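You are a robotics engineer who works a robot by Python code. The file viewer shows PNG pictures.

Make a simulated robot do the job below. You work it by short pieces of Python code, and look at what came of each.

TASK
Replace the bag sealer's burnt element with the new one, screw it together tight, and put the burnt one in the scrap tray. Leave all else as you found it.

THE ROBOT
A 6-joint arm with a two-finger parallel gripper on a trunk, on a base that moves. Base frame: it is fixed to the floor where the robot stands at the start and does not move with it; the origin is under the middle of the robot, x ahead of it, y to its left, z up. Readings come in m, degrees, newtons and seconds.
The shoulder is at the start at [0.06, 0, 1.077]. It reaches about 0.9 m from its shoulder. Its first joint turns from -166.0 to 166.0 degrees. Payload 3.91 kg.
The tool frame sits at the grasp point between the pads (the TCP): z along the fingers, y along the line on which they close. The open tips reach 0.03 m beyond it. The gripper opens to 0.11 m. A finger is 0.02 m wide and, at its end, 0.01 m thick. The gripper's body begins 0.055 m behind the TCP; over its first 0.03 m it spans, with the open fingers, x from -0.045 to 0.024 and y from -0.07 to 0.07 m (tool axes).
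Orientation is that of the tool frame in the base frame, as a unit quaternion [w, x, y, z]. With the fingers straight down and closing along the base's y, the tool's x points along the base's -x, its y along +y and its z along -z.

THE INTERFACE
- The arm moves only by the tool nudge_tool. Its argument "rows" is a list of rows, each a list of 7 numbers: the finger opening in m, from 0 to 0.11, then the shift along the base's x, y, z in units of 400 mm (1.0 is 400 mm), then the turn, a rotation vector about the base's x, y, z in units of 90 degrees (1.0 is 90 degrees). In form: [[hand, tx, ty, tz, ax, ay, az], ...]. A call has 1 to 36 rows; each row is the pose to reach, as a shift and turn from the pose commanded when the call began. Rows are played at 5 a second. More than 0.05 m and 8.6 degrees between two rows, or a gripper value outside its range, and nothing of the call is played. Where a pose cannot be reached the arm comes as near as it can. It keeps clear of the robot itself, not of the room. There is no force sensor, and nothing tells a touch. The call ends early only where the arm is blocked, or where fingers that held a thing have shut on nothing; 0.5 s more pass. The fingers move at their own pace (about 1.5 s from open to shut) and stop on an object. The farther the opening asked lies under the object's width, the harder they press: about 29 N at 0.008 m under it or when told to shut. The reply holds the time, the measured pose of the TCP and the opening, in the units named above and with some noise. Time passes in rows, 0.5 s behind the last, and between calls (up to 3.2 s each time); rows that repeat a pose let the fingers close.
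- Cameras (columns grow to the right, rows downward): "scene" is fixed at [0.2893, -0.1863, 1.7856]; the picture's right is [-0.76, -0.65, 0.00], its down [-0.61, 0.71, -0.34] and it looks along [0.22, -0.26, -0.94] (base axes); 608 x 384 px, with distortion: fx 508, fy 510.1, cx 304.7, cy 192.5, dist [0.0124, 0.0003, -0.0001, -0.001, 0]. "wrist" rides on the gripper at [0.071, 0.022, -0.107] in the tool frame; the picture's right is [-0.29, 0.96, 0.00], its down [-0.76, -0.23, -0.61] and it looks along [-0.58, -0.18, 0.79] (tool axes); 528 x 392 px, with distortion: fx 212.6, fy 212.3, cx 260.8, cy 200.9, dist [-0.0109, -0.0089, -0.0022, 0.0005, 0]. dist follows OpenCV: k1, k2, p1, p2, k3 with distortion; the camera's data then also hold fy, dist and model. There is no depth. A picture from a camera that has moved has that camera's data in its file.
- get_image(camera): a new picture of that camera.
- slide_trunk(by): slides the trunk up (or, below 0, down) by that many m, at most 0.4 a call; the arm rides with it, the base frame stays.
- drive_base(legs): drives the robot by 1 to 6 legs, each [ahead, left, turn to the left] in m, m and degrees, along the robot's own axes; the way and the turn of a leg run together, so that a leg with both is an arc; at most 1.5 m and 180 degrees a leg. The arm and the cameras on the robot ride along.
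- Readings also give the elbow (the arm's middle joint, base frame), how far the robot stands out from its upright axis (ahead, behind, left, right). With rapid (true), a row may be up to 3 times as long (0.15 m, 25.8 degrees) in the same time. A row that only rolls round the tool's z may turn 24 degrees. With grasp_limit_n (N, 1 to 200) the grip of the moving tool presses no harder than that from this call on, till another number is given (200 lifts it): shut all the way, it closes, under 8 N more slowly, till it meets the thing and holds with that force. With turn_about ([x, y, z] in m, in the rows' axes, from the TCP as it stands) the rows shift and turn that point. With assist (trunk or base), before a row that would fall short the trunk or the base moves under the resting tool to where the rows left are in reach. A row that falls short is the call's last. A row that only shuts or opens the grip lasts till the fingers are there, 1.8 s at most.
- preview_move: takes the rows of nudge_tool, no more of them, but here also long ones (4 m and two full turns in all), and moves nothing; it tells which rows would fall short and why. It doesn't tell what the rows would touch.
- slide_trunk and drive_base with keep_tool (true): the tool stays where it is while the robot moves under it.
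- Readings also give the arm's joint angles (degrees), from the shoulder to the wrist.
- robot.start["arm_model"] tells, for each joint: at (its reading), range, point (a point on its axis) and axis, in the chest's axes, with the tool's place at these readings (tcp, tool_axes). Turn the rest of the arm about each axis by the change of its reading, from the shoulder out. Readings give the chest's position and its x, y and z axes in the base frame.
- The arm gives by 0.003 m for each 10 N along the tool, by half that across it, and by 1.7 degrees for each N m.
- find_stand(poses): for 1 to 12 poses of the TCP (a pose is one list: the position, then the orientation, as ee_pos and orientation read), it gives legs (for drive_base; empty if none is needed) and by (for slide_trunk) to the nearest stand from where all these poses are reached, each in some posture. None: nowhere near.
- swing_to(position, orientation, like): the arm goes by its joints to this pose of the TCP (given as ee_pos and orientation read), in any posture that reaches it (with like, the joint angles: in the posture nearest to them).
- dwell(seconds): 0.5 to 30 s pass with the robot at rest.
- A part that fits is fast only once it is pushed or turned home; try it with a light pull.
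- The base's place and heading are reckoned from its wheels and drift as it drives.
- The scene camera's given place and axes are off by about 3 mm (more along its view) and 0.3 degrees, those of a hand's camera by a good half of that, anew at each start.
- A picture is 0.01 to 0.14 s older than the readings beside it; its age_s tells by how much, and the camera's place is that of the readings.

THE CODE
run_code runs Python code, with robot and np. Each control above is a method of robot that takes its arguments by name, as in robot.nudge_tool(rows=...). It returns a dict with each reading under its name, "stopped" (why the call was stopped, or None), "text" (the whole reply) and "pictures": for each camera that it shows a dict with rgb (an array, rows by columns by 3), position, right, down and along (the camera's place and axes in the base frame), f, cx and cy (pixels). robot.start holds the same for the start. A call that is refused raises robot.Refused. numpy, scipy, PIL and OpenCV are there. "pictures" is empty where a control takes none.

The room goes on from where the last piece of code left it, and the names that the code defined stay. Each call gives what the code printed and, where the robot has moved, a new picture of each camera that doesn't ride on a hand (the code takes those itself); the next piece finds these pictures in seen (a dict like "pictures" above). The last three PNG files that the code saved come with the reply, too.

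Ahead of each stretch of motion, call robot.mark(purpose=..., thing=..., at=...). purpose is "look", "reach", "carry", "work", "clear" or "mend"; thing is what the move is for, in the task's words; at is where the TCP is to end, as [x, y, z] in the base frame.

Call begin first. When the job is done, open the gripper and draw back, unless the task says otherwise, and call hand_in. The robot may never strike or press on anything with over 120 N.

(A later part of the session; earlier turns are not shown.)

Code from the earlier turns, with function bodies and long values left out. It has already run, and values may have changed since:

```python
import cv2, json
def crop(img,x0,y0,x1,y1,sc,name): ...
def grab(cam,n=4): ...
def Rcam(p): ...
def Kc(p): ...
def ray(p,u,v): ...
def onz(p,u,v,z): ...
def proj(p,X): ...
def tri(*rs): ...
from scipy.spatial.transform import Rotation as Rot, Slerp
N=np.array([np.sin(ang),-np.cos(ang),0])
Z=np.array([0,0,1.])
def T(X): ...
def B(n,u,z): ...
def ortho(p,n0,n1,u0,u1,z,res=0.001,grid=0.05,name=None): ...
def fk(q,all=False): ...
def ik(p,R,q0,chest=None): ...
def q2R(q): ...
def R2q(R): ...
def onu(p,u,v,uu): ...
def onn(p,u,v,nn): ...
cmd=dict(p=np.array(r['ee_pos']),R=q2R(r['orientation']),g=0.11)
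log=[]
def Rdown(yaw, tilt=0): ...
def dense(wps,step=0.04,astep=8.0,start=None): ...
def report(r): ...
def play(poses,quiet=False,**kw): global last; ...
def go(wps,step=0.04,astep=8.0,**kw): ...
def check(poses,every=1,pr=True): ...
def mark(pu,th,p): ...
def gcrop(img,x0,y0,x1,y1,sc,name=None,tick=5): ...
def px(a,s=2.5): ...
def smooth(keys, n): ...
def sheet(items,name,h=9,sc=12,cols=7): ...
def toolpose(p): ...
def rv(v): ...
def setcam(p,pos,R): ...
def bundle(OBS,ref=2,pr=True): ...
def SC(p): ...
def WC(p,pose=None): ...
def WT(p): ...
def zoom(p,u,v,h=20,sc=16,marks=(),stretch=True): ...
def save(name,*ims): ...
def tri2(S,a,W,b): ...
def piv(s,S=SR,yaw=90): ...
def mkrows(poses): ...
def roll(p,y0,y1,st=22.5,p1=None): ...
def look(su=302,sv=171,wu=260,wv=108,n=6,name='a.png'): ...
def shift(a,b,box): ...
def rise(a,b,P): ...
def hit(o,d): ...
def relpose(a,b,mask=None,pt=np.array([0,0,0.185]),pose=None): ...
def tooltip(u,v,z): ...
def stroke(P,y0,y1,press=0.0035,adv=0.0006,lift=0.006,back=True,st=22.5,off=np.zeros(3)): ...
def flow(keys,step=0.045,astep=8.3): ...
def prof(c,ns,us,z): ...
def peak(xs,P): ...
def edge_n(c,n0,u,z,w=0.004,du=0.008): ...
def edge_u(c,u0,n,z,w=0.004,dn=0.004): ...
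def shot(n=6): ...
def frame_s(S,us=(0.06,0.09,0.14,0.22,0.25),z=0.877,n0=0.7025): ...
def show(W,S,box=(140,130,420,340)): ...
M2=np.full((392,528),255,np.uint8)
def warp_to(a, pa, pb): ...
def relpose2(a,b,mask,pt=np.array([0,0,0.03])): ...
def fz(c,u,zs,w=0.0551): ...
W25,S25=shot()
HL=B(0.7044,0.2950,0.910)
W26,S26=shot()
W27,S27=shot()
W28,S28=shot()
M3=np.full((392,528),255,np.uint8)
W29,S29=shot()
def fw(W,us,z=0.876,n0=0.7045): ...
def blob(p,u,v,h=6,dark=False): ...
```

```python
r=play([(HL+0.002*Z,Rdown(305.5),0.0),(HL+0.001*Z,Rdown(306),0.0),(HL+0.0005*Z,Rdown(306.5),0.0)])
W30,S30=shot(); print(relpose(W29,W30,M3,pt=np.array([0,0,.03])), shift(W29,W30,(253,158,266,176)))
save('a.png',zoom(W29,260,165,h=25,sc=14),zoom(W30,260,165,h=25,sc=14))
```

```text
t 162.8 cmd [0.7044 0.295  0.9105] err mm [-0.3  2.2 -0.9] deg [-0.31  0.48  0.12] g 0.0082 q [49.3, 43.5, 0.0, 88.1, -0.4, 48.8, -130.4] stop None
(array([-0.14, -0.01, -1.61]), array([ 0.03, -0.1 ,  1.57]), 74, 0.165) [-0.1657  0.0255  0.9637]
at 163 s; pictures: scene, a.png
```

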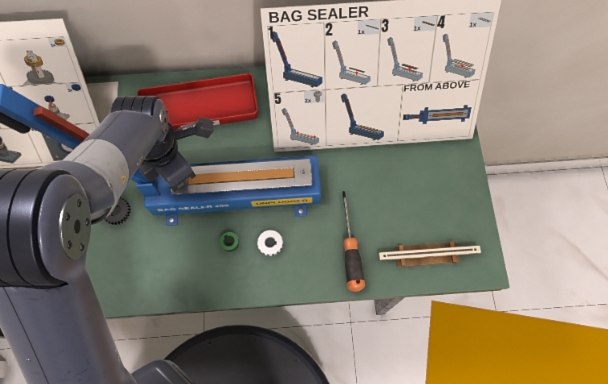

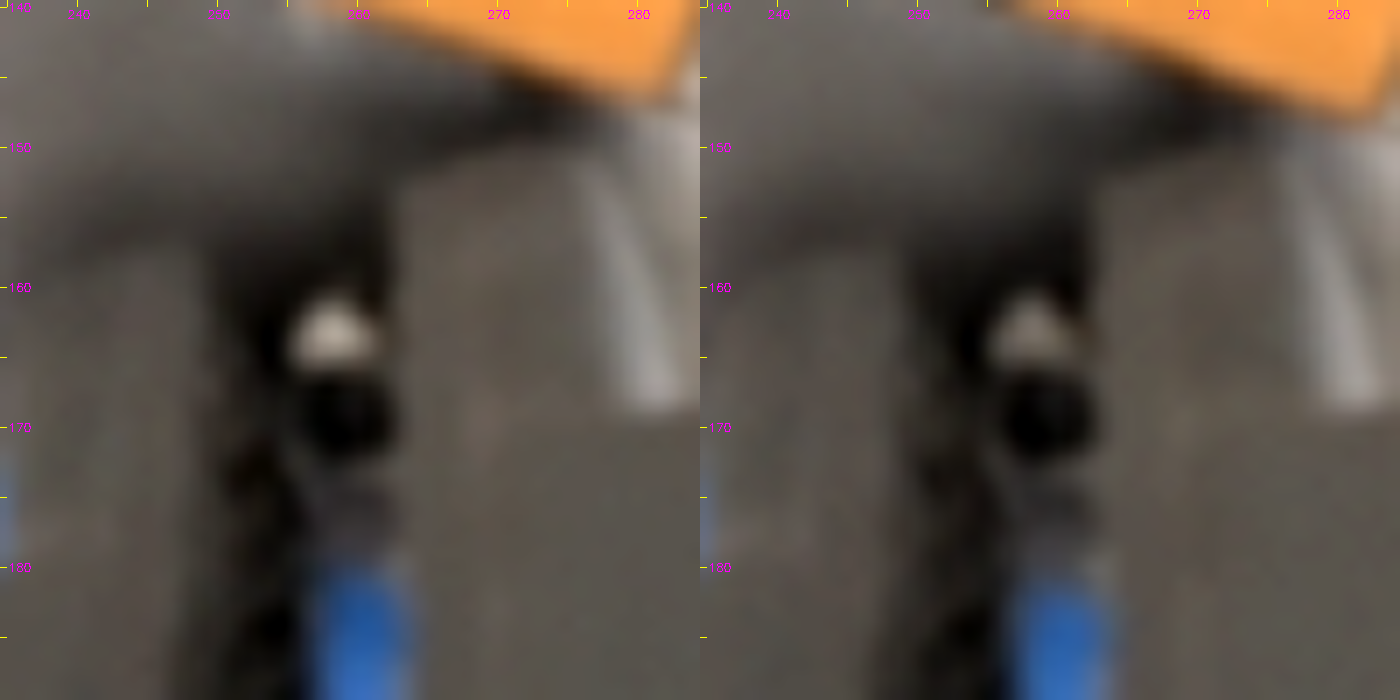

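```python
FR=dict(p=B(0.7042,0.1765,0.9020),R=Rdown(270.1))
ps_=[(cmd['p'],cmd['R'],0.016)]+flow([(0.7044,0.295,0.9105,306.5,0,0.016),(0.7044,0.294,0.922,305,0,0.02),(0.7042,0.23,0.93,285,0,0.06),(0.7042,0.1765,0.918,270.1,0,0.068)],step=0.015)
mark('mend','clamp frame',FR['p'])
r=play(ps_+dense([(FR['p'],FR['R'],0.066,0.006)],start=ps_[-1]))
W31,S31=shot(); show(W31,S31,(130,130,370,230)); print(fw(W31,(0.12,0.14,0.16,0.2)),frame_s(S31))
```

```text
t 166.1 cmd [0.7042 0.1765 0.902 ] err mm [ 0.7 -0.7 -1.1] deg [0.13 0.32 0.11] g 0.0669 q [63.6, 47.0, 0.0, 83.3, 0.0, 50.0, -108.7] stop None
[(0.0555, 0.7033), (0.0554, 0.7034), (0.0554, 0.7033), (0.0553, 0.7031)] ([0.7022, 0.702, 0.7019, 0.7009, 0.7034], 0.0412)
at 166 s; pictures: scene, a.png, c.png
```

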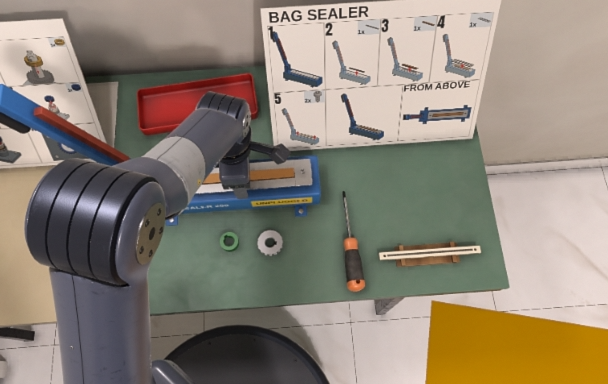

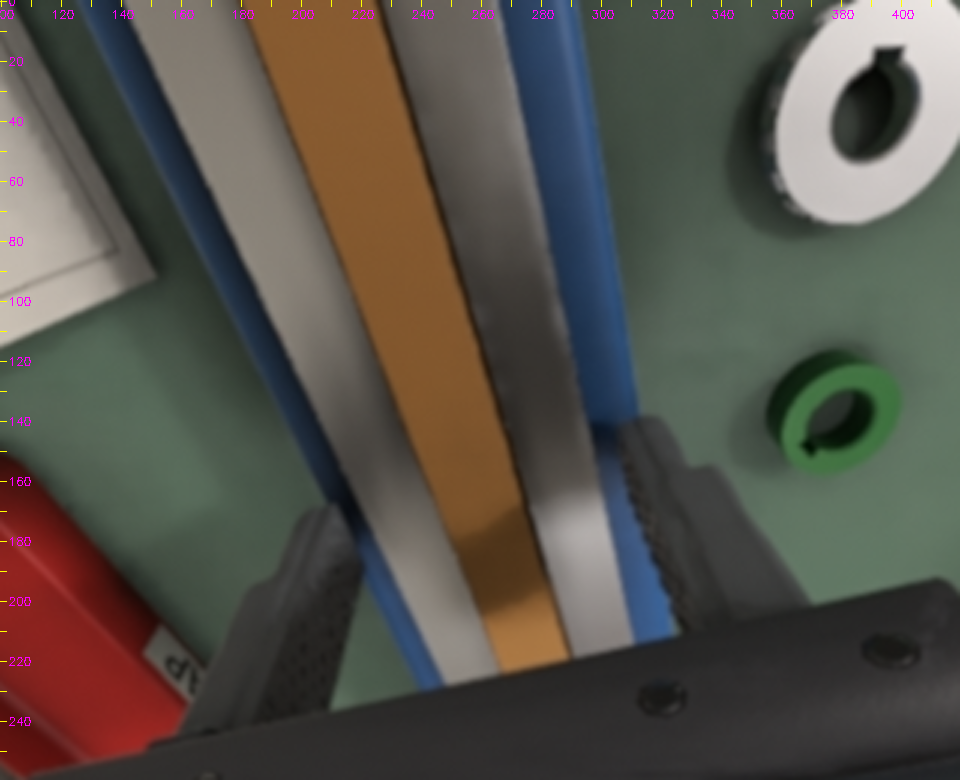

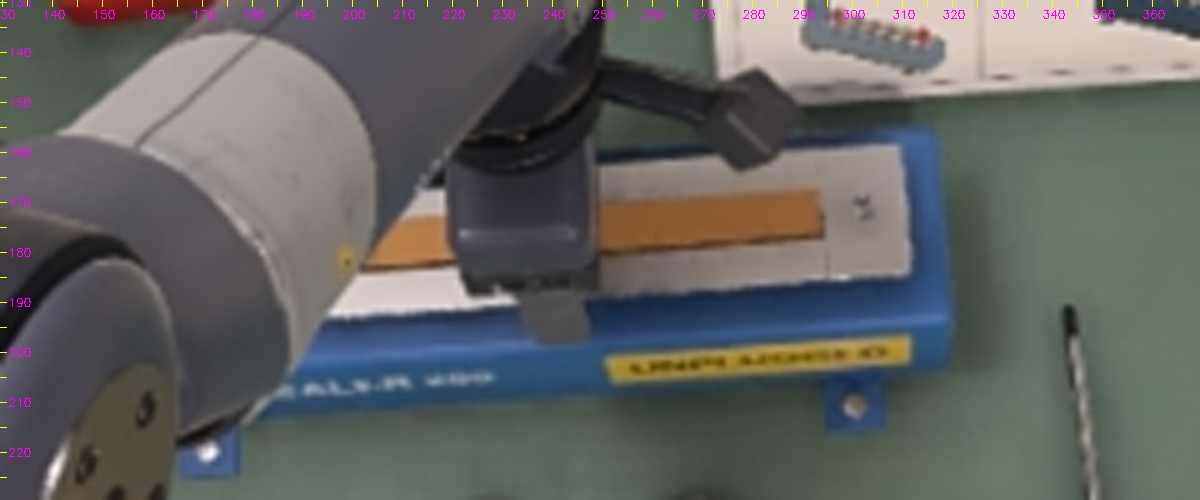

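```python
r=go([(None,None,0.0)],grasp_limit_n=25)
W32,S32=shot(); print(fw(W32,(0.12,0.14,0.16,0.2)),frame_s(S32))
mark('carry','clamp frame',FR['p']+0.014*Z)
r=go([(FR['p']+0.014*Z,None,None,0.002)])
W33,S33=shot(); show(W33,S33,(130,130,370,230)); print(fw(W33,(0.12,0.14,0.16,0.2),z=0.89))
```

```text
t 167.1 cmd [0.7042 0.1765 0.902 ] err mm [-2.4  0.5 -0.1] deg [ 0.11 -0.04  0.22] g 0.0538 q [63.7, 46.8, 0.0, 83.5, 0.1, 49.7, -108.9] stop None
[(0.0552, 0.7041), (0.0552, 0.7042), (0.0551, 0.7041), (0.0553, 0.7039)] ([0.7027, 0.7026, 0.7026, 0.7025, 0.7026], 0.0412)
t 168.8 cmd [0.7042 0.1765 0.916 ] err mm [-0.4  0.6  0.1] deg [0.26 0.02 0.11] g 0.0538 q [63.8, 45.3, 0.0, 83.3, 0.4, 51.5, -109.1] stop None
[(0.0534, 0.7033), (0.0539, 0.7036), (0.0543, 0.7037), (0.0557, 0.7041)]
at 169 s; pictures: scene, a.png, c.png
```

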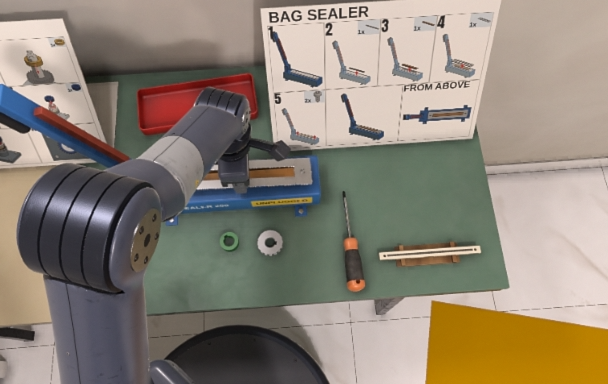

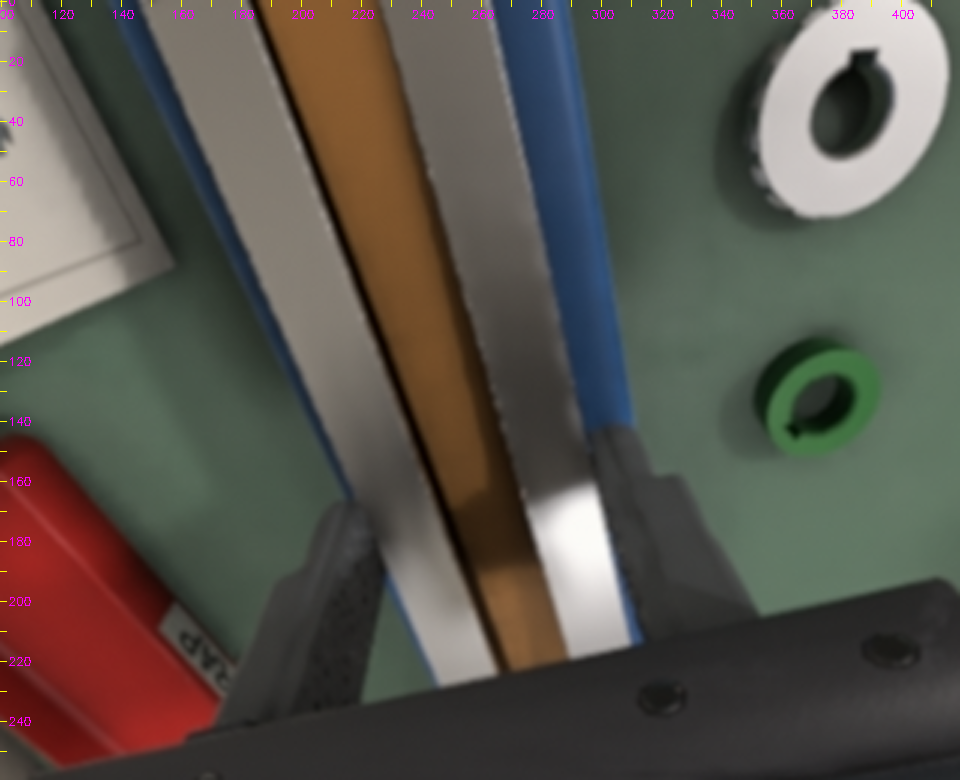

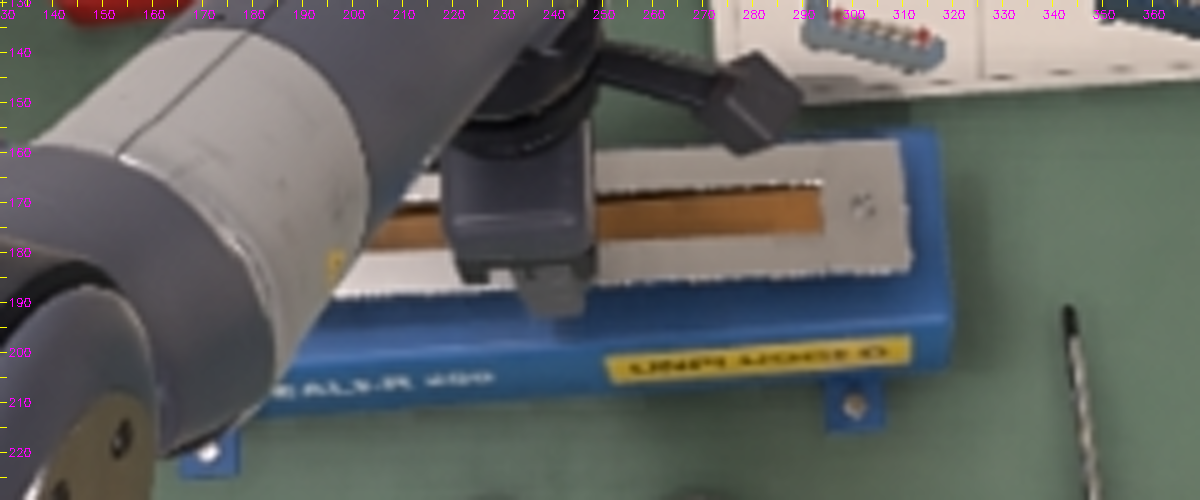

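```python
print(relpose2(W32,W33,M2))
cR=B(0.7037,0.0592,0.880); p0,R0=cmd['p'].copy(),cmd['R'].copy()
def about(tilt,yaw,dz):
    Q=rv(Z*np.radians(yaw))@rv(N*np.radians(tilt)); return (cR+Q@(p0-cR)+dz*Z,Q@R0,0.0)
ps_=[about(2,0,0),about(4,0,0.0005),about(4.5,0.5,0.001)]+[about(4.5,20*i/7,0.001+0.005*i/7) for i in range(1,8)]
print([T(p[0]) for p in ps_[::3]])
mark('mend','right screw',ps_[-1][0])
r=play(ps_,grasp_limit_n=200)
W34,S34=shot(); show(W34,S34,(130,130,370,230))
def inhand(W,xs=(0.055,0.035,0.015,-0.025),z=0.026):
    # frame width and centre in the hand, as if the hand were at the grasp pose
    W2_=dict(W); W2_['cmd']=(FR['p'],FR['R']); return fw(W2_,[0.1765-x for x in xs],z=0.902-z)
print(inhand(W32),inhand(W33),inhand(W34),sep='\n')
```

```text
(array([-0.19,  0.25, -0.02]), array([ 0.07, -0.24,  0.02]), 47, 0.162)
[array([0.7042, 0.1752, 0.9201]), array([0.6985, 0.1732, 0.9268]), array([0.6816, 0.1712, 0.9289]), array([0.6651, 0.1666, 0.9311])]
t 171.3 cmd [0.6651 0.1666 0.9311] err mm [-0.1  0.3  1.1] deg [0.03 0.23 0.04] g 0.0535 q [67.9, 41.2, 0.0, 87.8, 4.0, 54.3, -135.3] stop None
[(0.0552, 0.7041), (0.0552, 0.7041), (0.0551, 0.7041), (0.0553, 0.7039)]
[(0.0534, 0.7033), (0.0539, 0.7036), (0.0544, 0.7038), (0.0557, 0.7041)]
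[(0.0523, 0.7027), (0.0533, 0.703), (0.0542, 0.7034), (0.056, 0.7041)]
at 172 s; pictures: scene, a.png, c.png
```

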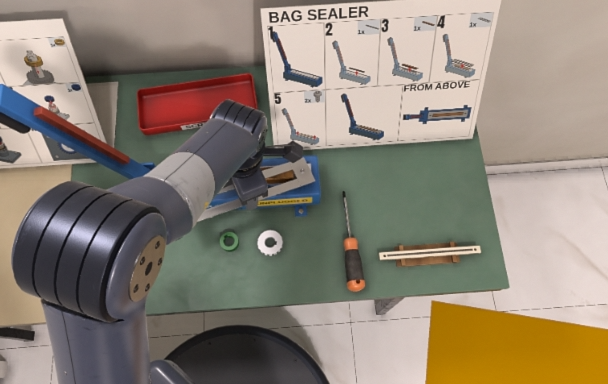

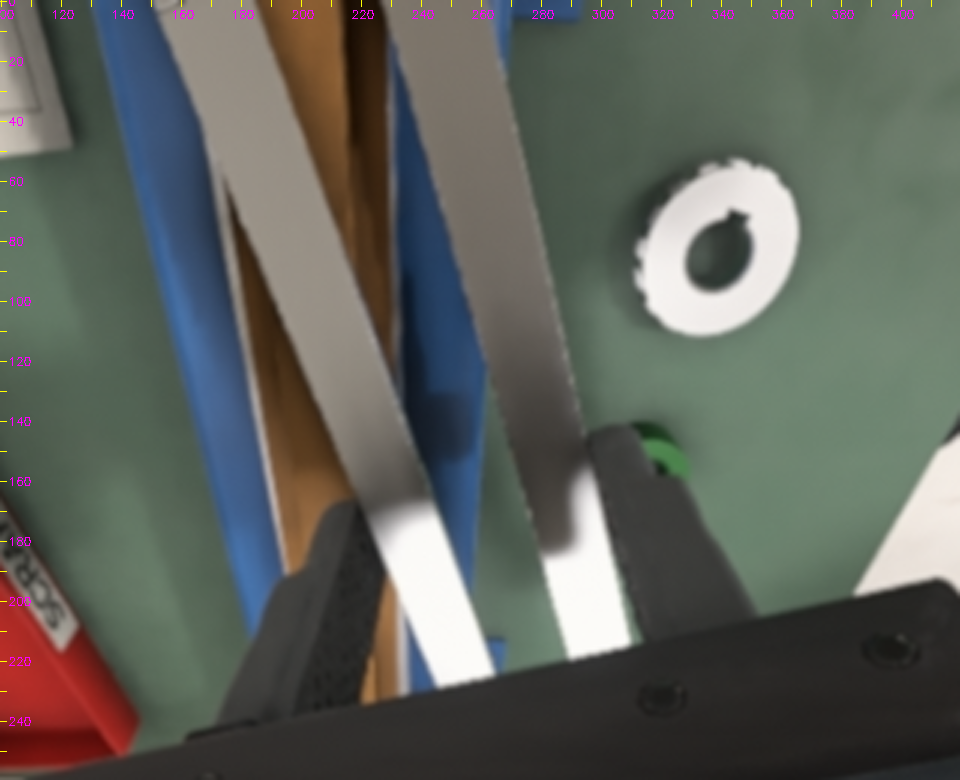

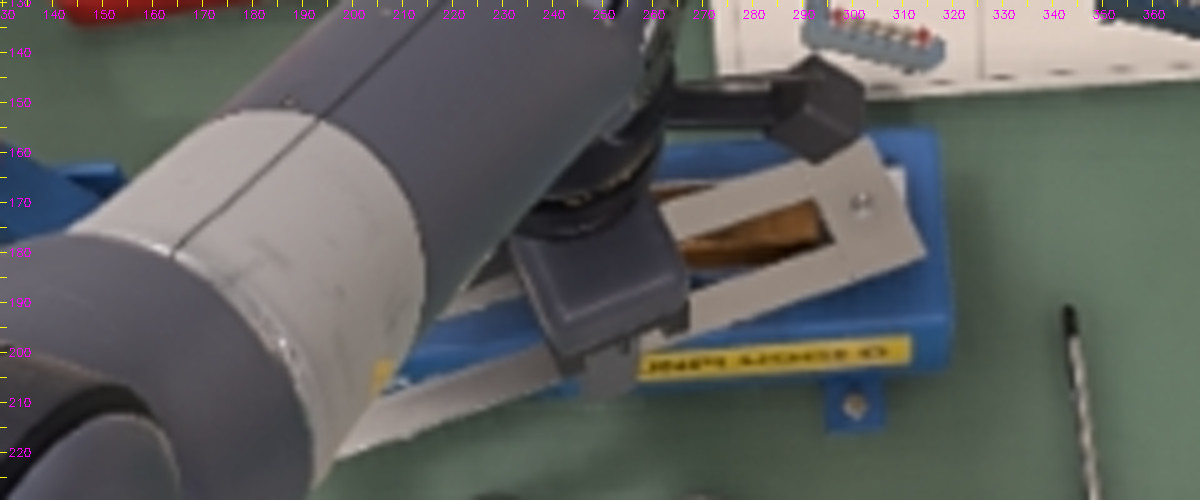

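```python
for l in log[-14:]:
    q,_=ik(l[0]['p'],l[0]['R'],l[1]['joint angles'],chest=[0.3477,0.0556,1.0769]); p,R=fk(l[1]['joint angles']); Rc=rv([0,0,-0.0026])
    print(l[1]['time'],T(l[0]['p']),np.round(T(Rc@p+[0.3477,0.0556,1.0769]-l[0]['p'])*1e3,1),np.round(np.degrees(T(Rot.from_matrix(Rc@R@l[0]['R'].T).as_rotvec())),2))
save('a.png',*[zoom(S,302,170,h=12,sc=18) for S in (S32,S33,S34)])
gcrop(W34['rgb'],120,0,330,240,5,'b.png')
```

```text
141.3 [ 0.505  -0.022   0.8148] [1.4 0.9 1. ] [-0.17 -0.06 -0.16]
146.0 [0.7025 0.176  0.965 ] [-0.3 -0.4  1.3] [-0.15 -0.4  -0.16]
148.4 [0.7037 0.176  0.903 ] [-0.3  0.   1. ] [0.01 0.08 0.04]
150.6 [0.7037 0.176  0.928 ] [-0.2 -0.  -0.9] [-0.22  0.15 -0.08]
152.6 [0.7037 0.176  0.904 ] [ 0.2 -0.7  1.2] [ 0.05 -0.04 -0.02]
157.2 [0.7043 0.288  0.926 ] [ 0.2 -0.5  1.1] [-0.08  0.19 -0.1 ]
159.3 [0.7044 0.295  0.91  ] [ 0.5 -0.3  1. ] [-0.08  0.19 -0.19]
161.5 [0.7044 0.295  0.912 ] [-0.1  0.1  0.2] [-0.21  0.5   0.04]
161.8 [0.7044 0.295  0.913 ] [0.2 0.  0. ] [-0.22  0.4  -0.06]
162.8 [0.7044 0.295  0.9105] [ 0.3 -0.2  0.9] [-0.29  0.4   0.01]
166.1 [0.7042 0.1765 0.902 ] [-0.2  0.1  0.3] [0.08 0.27 0.14]
167.1 [0.7042 0.1765 0.902 ] [-0.3 -0.5  1.1] [ 0.05 -0.04  0.18]
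168.8 [0.7042 0.1765 0.916 ] [-0.7 -0.3  0.6] [ 0.31 -0.02  0.09]
171.3 [0.6651 0.1666 0.9311] [-0.4 -0.1  0.7] [-0.    0.16  0.02]
at 172 s; pictures: a.png, b.png
```

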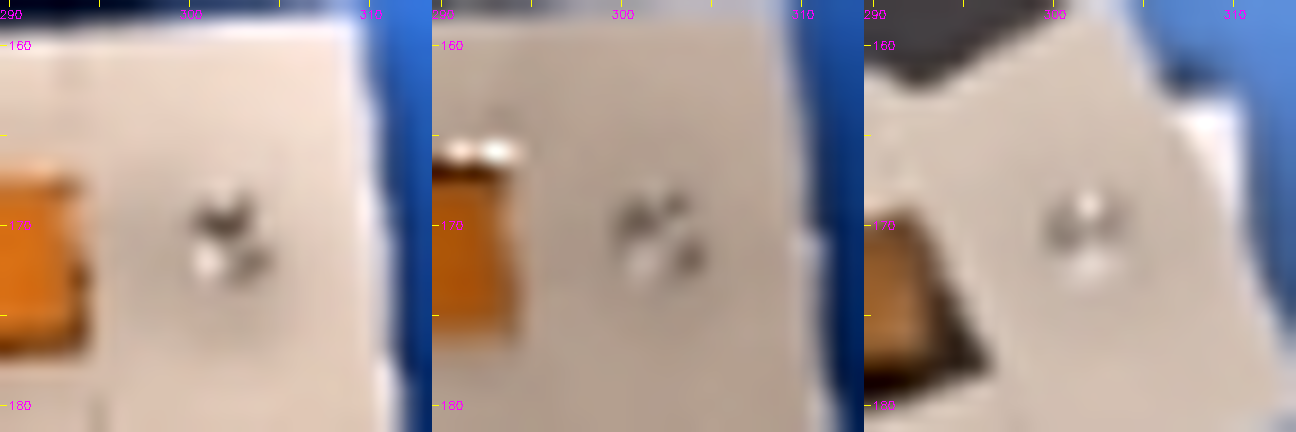

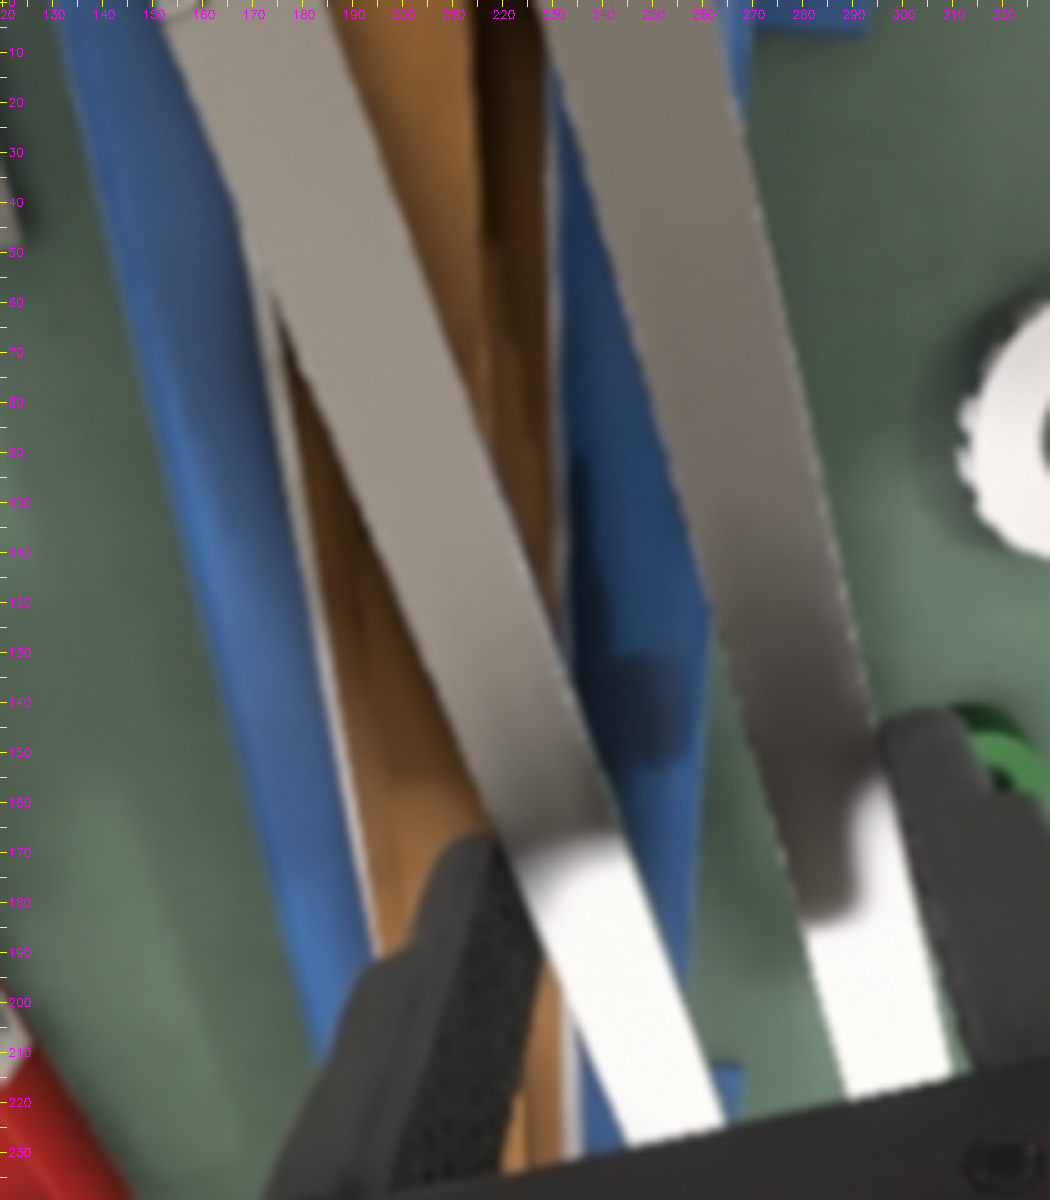

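```python
R1=cmd['R']@rv([0,np.radians(1.5),0]); print(T(R1[:,0]),T(cmd['R'][:,0]))
r=go([(cmd['p']+0.0015*Z,R1)],astep=0.5)
W35,S35=shot(); print(inhand(W34),inhand(W35),sep='\n'); print(relpose2(W34,W35,M2))
save('a.png',*[zoom(S,302,170,h=18,sc=15) for S in (S34,S35)])
```

```text
[ 0.3432 -0.9378 -0.0523] [ 0.3426 -0.9362 -0.0785]
t 172.4 cmd [0.6651 0.1666 0.9326] err mm [-1.3 -0.7  0.3] deg [ 0.1  -0.02  0.03] g 0.0535 q [67.6, 40.5, 0.0, 88.7, 3.0, 52.9, -134.4] stop None
[(0.0523, 0.7027), (0.0533, 0.703), (0.0542, 0.7034), (0.056, 0.7041)]
[(0.0523, 0.7027), (0.0533, 0.703), (0.0542, 0.7034), (0.0559, 0.7042)]
(array([-0.38, -0.19,  0.52]), array([ 0.24, -0.27, -0.02]), 38, 0.07)
at 172 s; pictures: scene, a.png
```

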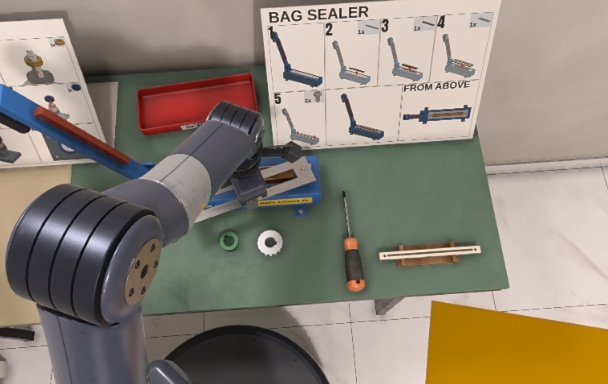

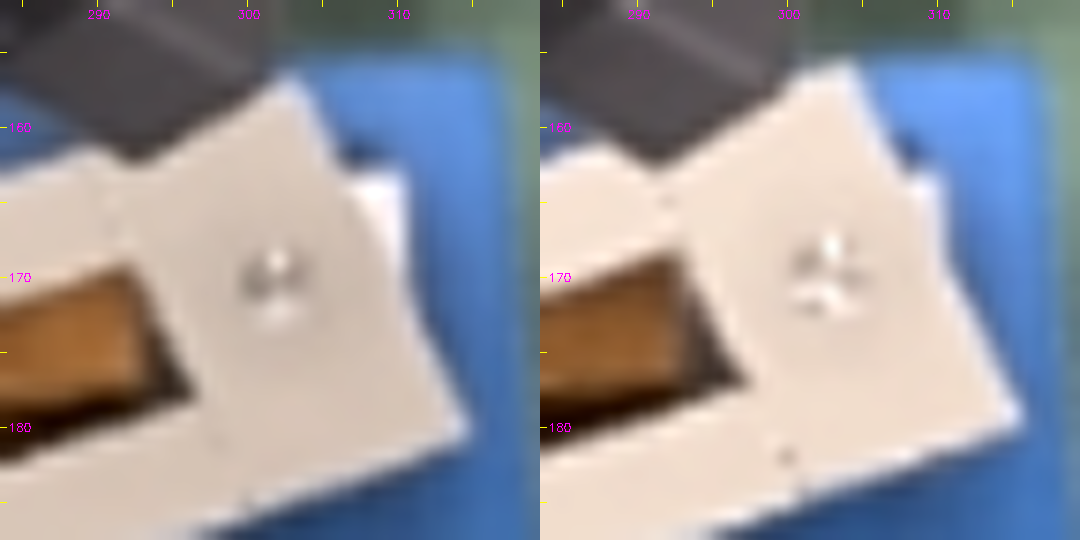

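```python
FP=B(0.517,0.18,0.8295)
ps_=flow([(0.6651,0.1666,0.9326,290.1,-3.0),(0.66,0.167,0.945,289,5),(0.58,0.175,0.935,276,6.5),(0.525,0.18,0.89,270.1,6.5),(0.517,0.18,0.85,270.1,6)],step=0.016,astep=3)
check(ps_,5)
mark('carry','clamp frame',FP)
r=play(ps_)
W36,S36=shot(); show(W36,S36,(130,130,410,340)); print(inhand(W36))
```

```text
0 [  66.   39.    0.   90.   -0.   51. -131.] 0.0 elb [0.439 0.254 1.378] wr [0.665 0.167 1.143]
5 [  66.   32.    0.  103.   -8.   42. -115.] 0.0 elb [0.402 0.271 1.402] wr [0.605 0.195 1.144]
10 [  69.   30.    0.  116.  -11.   32. -105.] 0.0 elb [0.388 0.267 1.408] wr [0.537 0.202 1.112]
14 [  70.   39.    0.  120.  -17.   19. -100.] 0.0 elb [0.433 0.241 1.378] wr [0.517 0.201 1.054]
t 175.8 cmd [0.517 0.18  0.85 ] err mm [-0.2 -0.7  0.3] deg [0.08 0.1  0.3 ] g 0.0535 q [70.5, 39.1, 0.0, 119.8, -16.1, 19.5, -100.5] stop None
[(0.0521, 0.7027), (0.0529, 0.7032), (0.0537, 0.7036), (0.0563, 0.7039)]
at 176 s; pictures: scene, a.png, c.png
```

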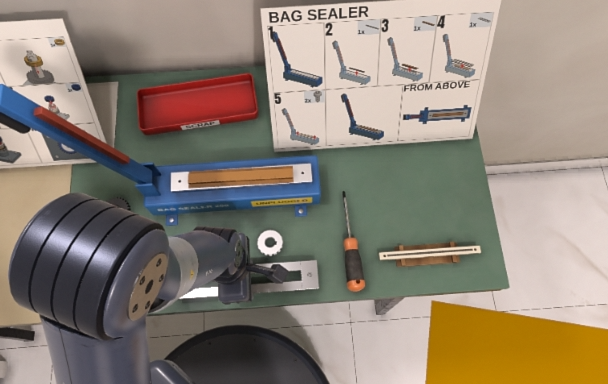

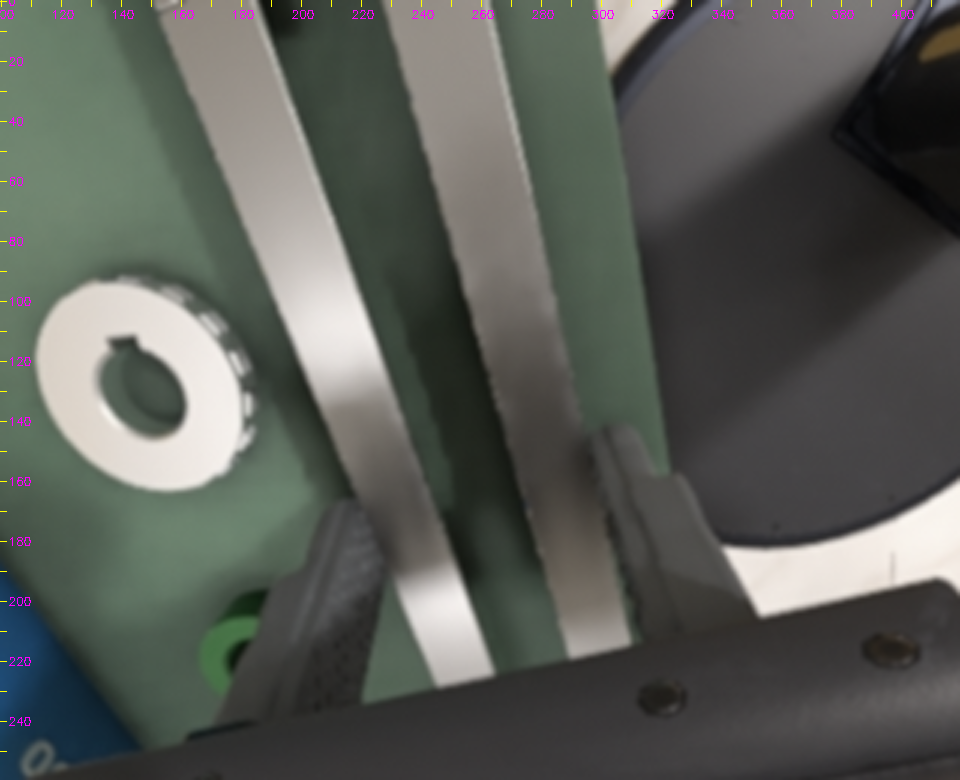

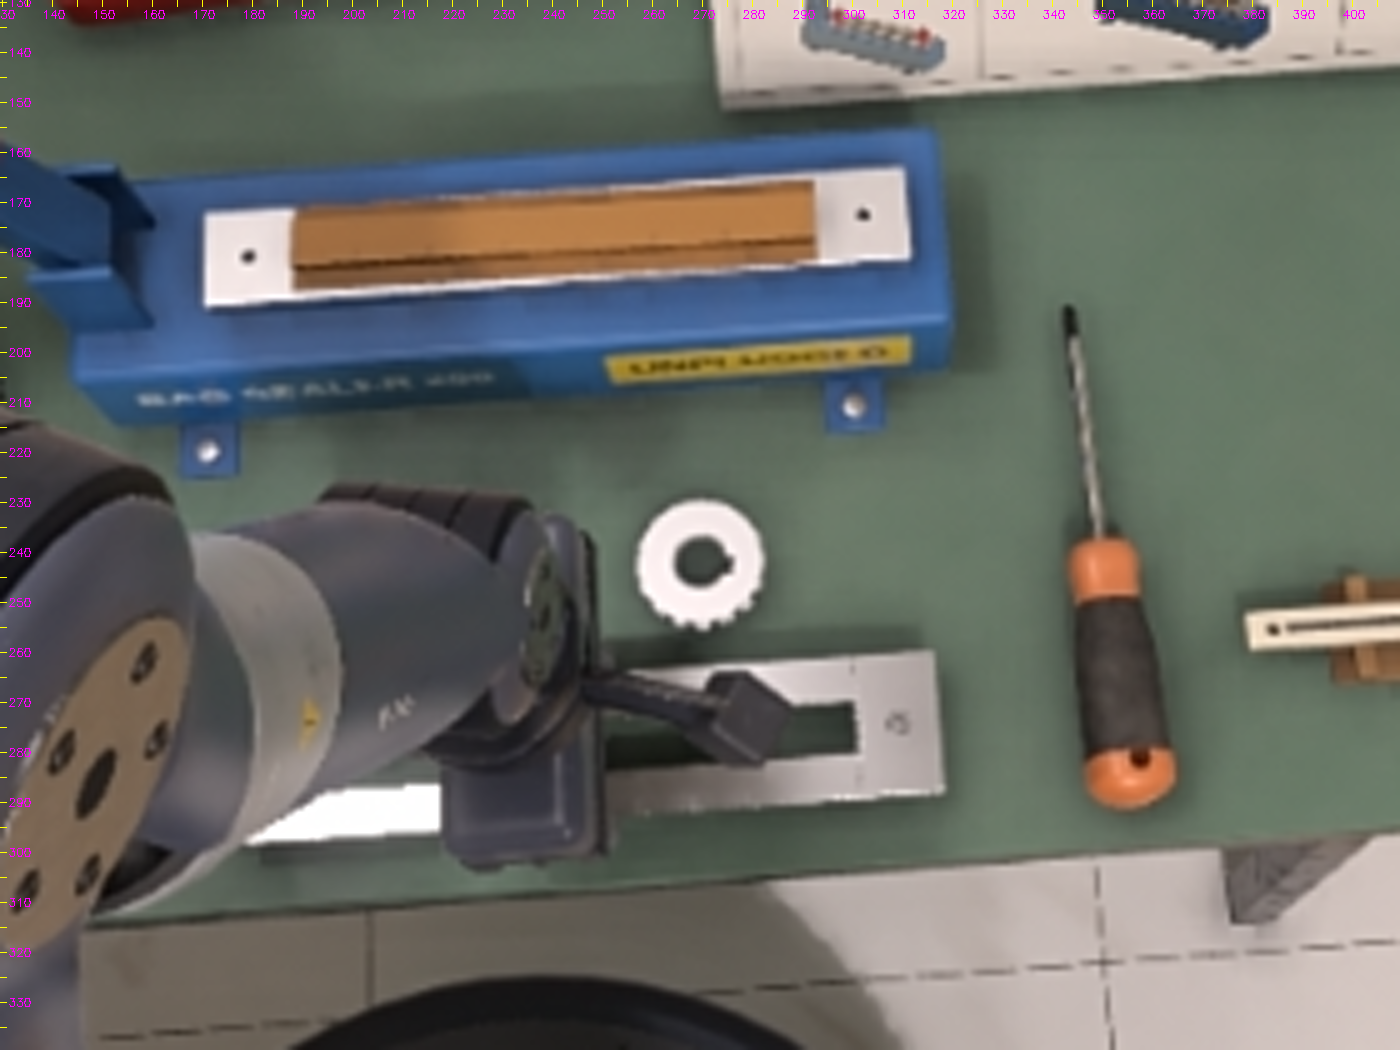

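```python
FP=B(0.517,0.18,0.8300)
r=go([(FP+0.008*Z,Rdown(270.1,6.5),None,0.006),(FP,None,None,0.002)])
W37,S37=shot(); print(relpose2(W36,W37,M2)); print(inhand(W37))
show(W37,S37,(130,200,410,340))
```

```text
t 177.4 cmd [0.517 0.18  0.83 ] err mm [-0.3  1.7  0.8] deg [ 0.39 -0.08  0.06] g 0.0535 q [70.4, 42.8, 0.0, 119.6, -21.0, 15.9, -95.3] stop None
(array([-0.5 , -0.27,  1.37]), array([-0.02,  0.18, -0.02]), 36, 0.174)
[(0.052, 0.7027), (0.0528, 0.7032), (0.0537, 0.7036), (0.0561, 0.7042)]
at 177 s; pictures: scene, a.png, c.png
```

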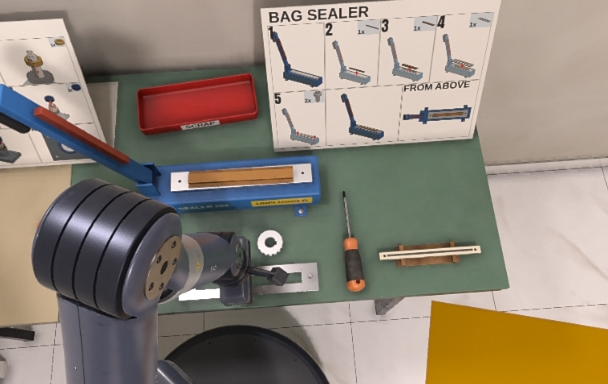

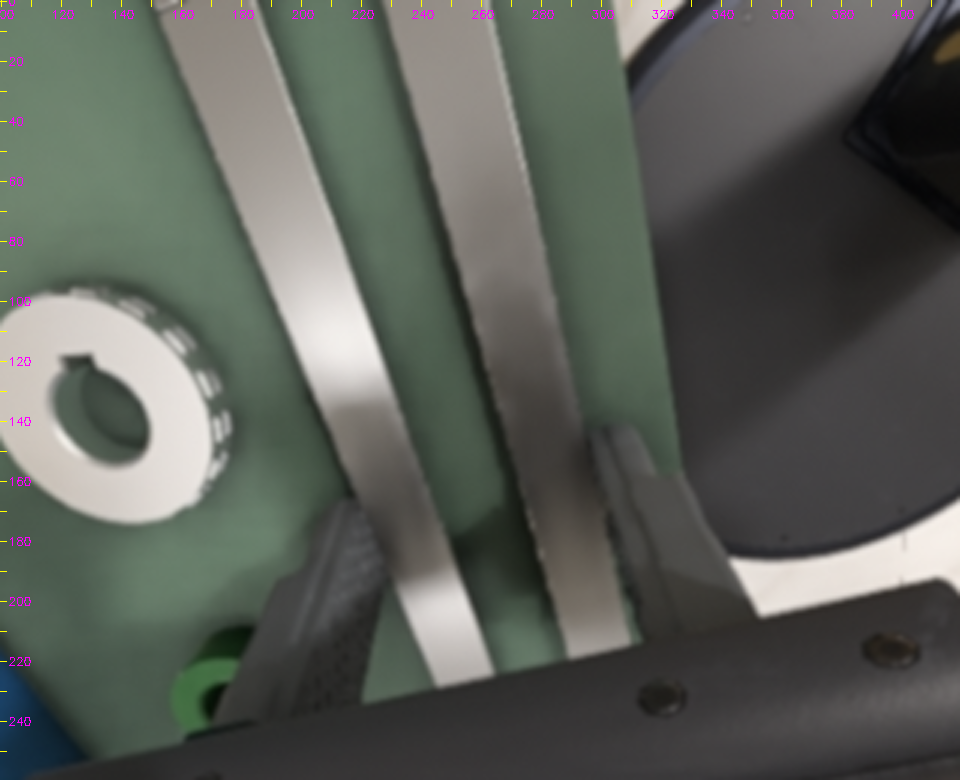

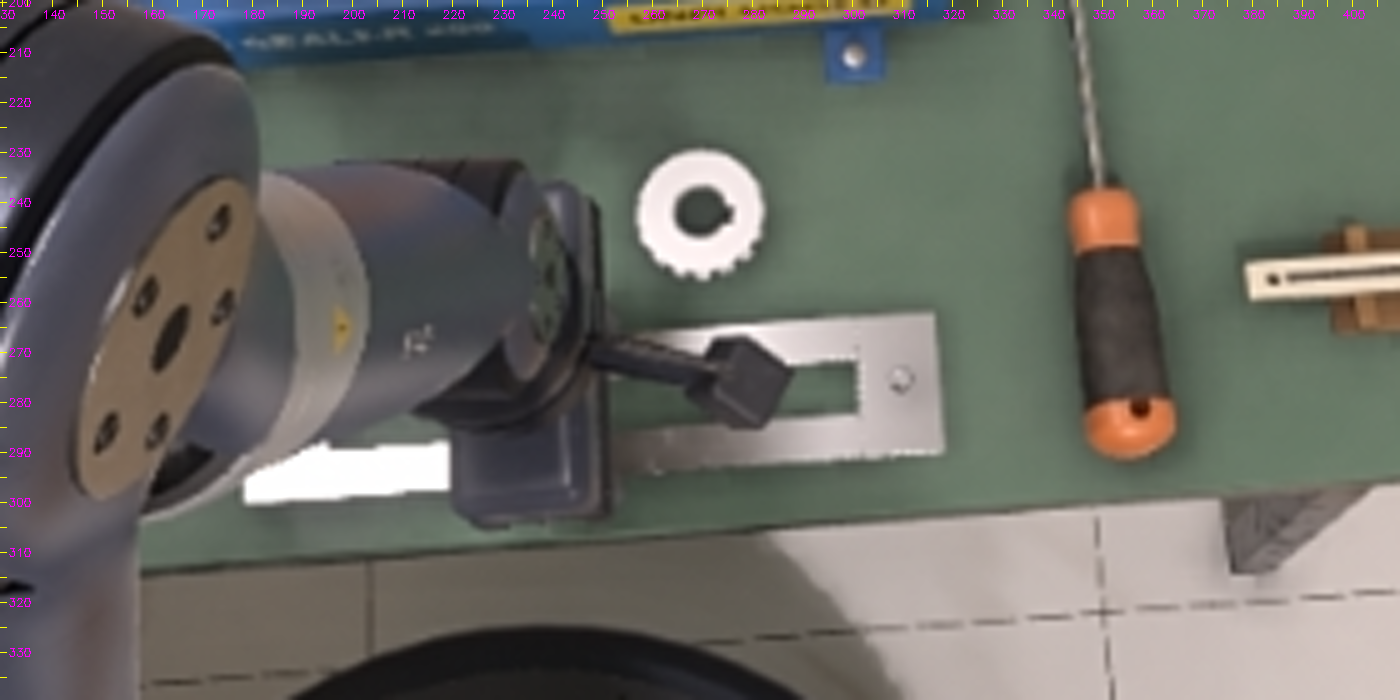

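```python
r=go([(FP-0.001*Z,Rdown(270.1,7.0)),(None,None,None),(None,None,0.064)])
W38,S38=shot(); print(relpose2(W37,W38,M2)); print(inhand(W38))
ps_=flow([(0.517,0.18,0.829,270.1,7,0.064),(0.517,0.18,0.85,270.1,6,0.064),(0.60,0.178,0.94,270.1,2,0.045),(0.7038,0.1765,0.945,270.1,0,0.034)],step=0.03,astep=3)
mark('reach','cover strip',B(0.7038,0.1765,0.905))
r=play(ps_)
W39,S39=shot(); show(W39,S39,(130,130,410,340))
```

```text
t 178.6 cmd [0.517 0.18  0.829] err mm [-1.   0.4  2.1] deg [ 0.16 -0.02  0.2 ] g 0.0643 q [70.0, 42.8, 0.0, 119.8, -23.3, 15.7, -92.8] stop None
(array([-0.72,  0.24,  1.27]), array([0.03, 0.05, 0.12]), 39, 0.05)
[(0.0516, 0.7024), (0.0517, 0.7026), (0.0524, 0.7027), (0.0542, 0.7035)]
t 181.2 cmd [0.7038 0.1765 0.945 ] err mm [ 0.   0.9 -0.2] deg [0.19 0.17 0.22] g 0.0335 q [63.6, 42.4, 0.0, 82.3, 0.2, 55.5, -108.8] stop None
at 181 s; pictures: scene, a.png, c.png
```

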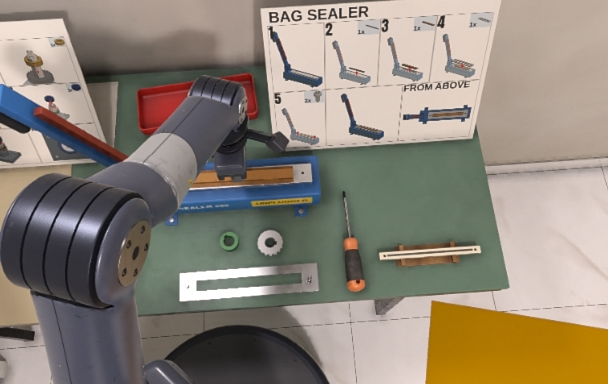

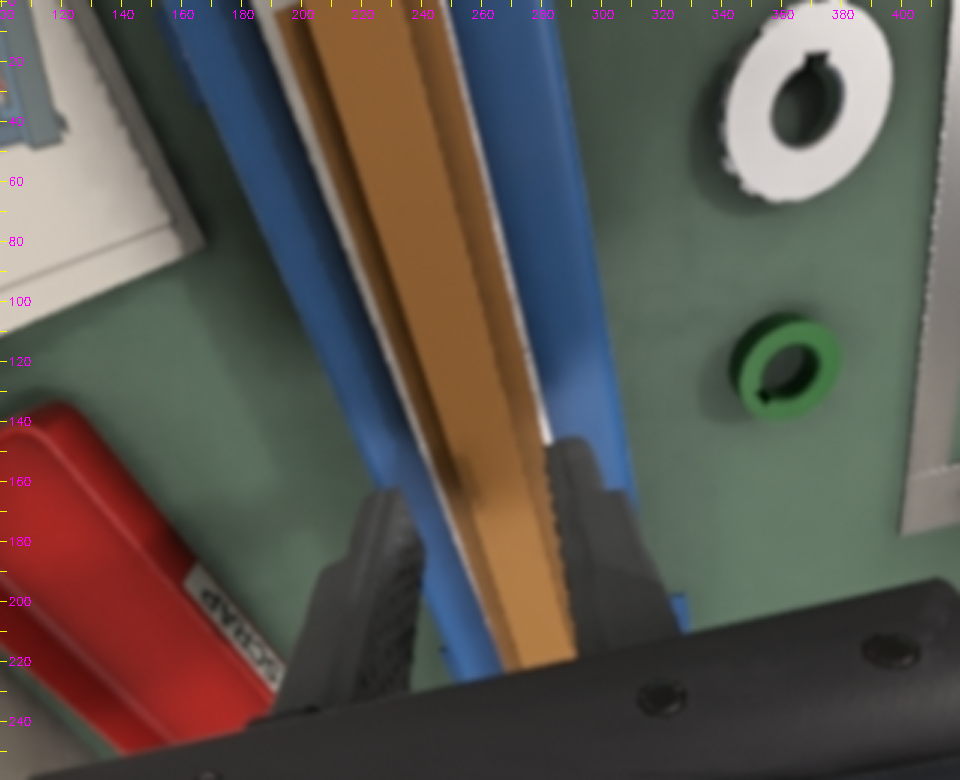

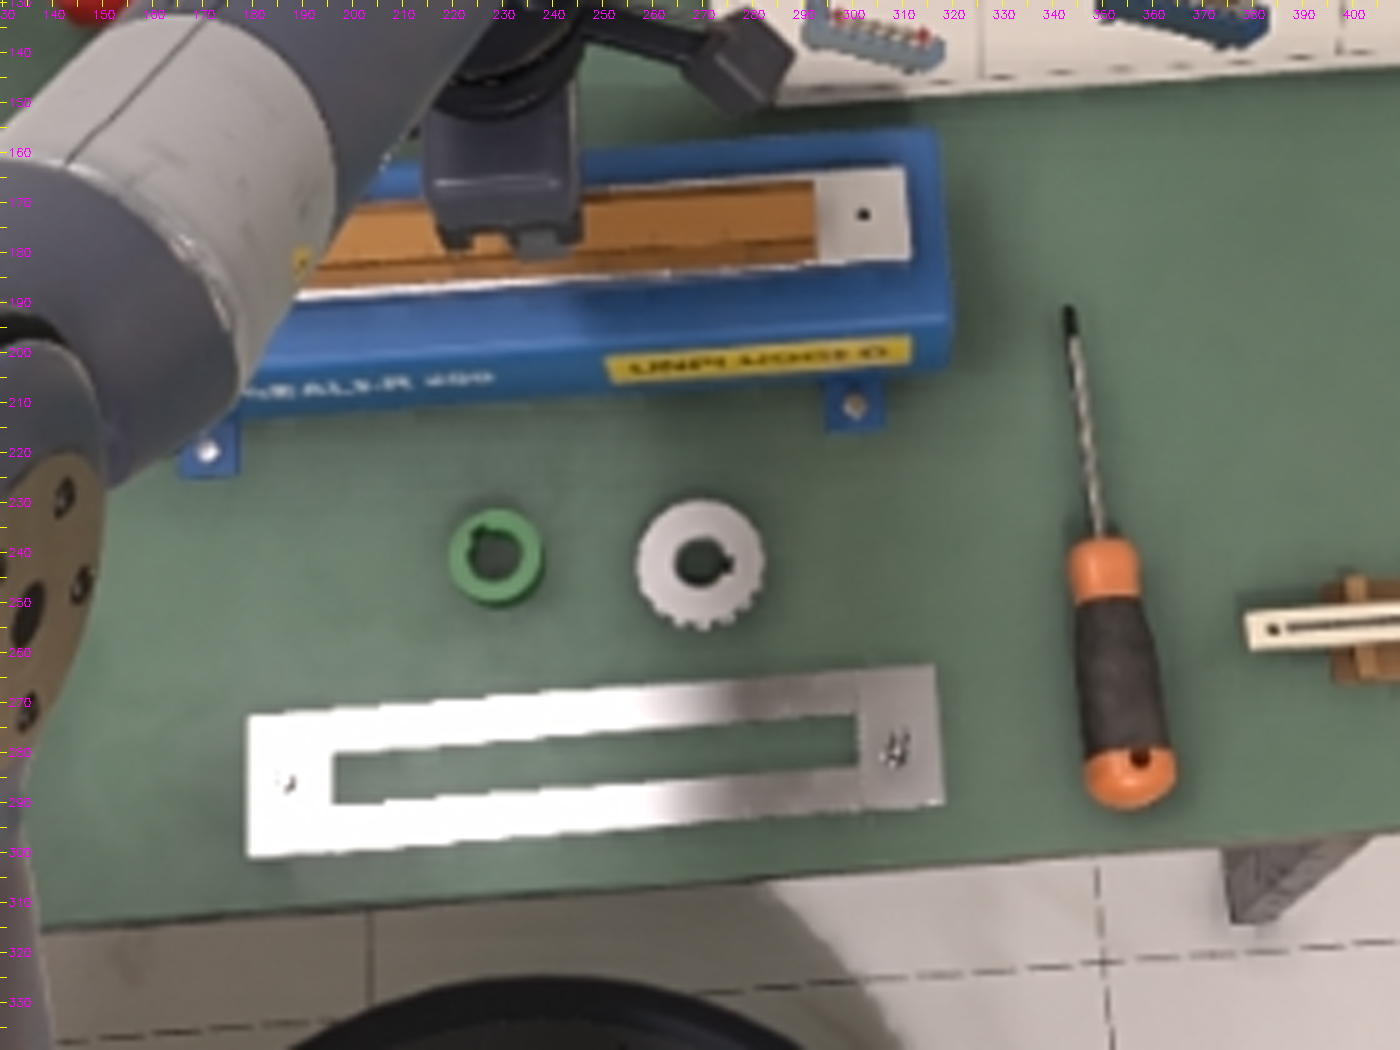

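```python
Sx=grab('scene',16)
save('a.png',*[zoom(S,309,277,h=10,sc=20) for S in (S36,S37,S38,Sx)])
save('b.png',zoom(Sx,187,286,h=10,sc=20),zoom(W39,420,165,h=20,sc=10))
print(T(onz(SC(S36),302.3,172.4,0.873)),T(onz(SC(S36),179.2,180.8,0.873)))
gcrop(W39['rgb'],350,0,528,200,5,'c.png')
for n,a,b in [('fBL',(178.6,272.5),(399.7,177.8))]:
    print(T(tri2(Sx,a,W39,b)[0]))
```

```text
[0.7025 0.058  0.873 ] [0.7029 0.2941 0.873 ]
[0.5412 0.3099 0.804 ]
at 181 s; pictures: a.png, b.png, c.png
```

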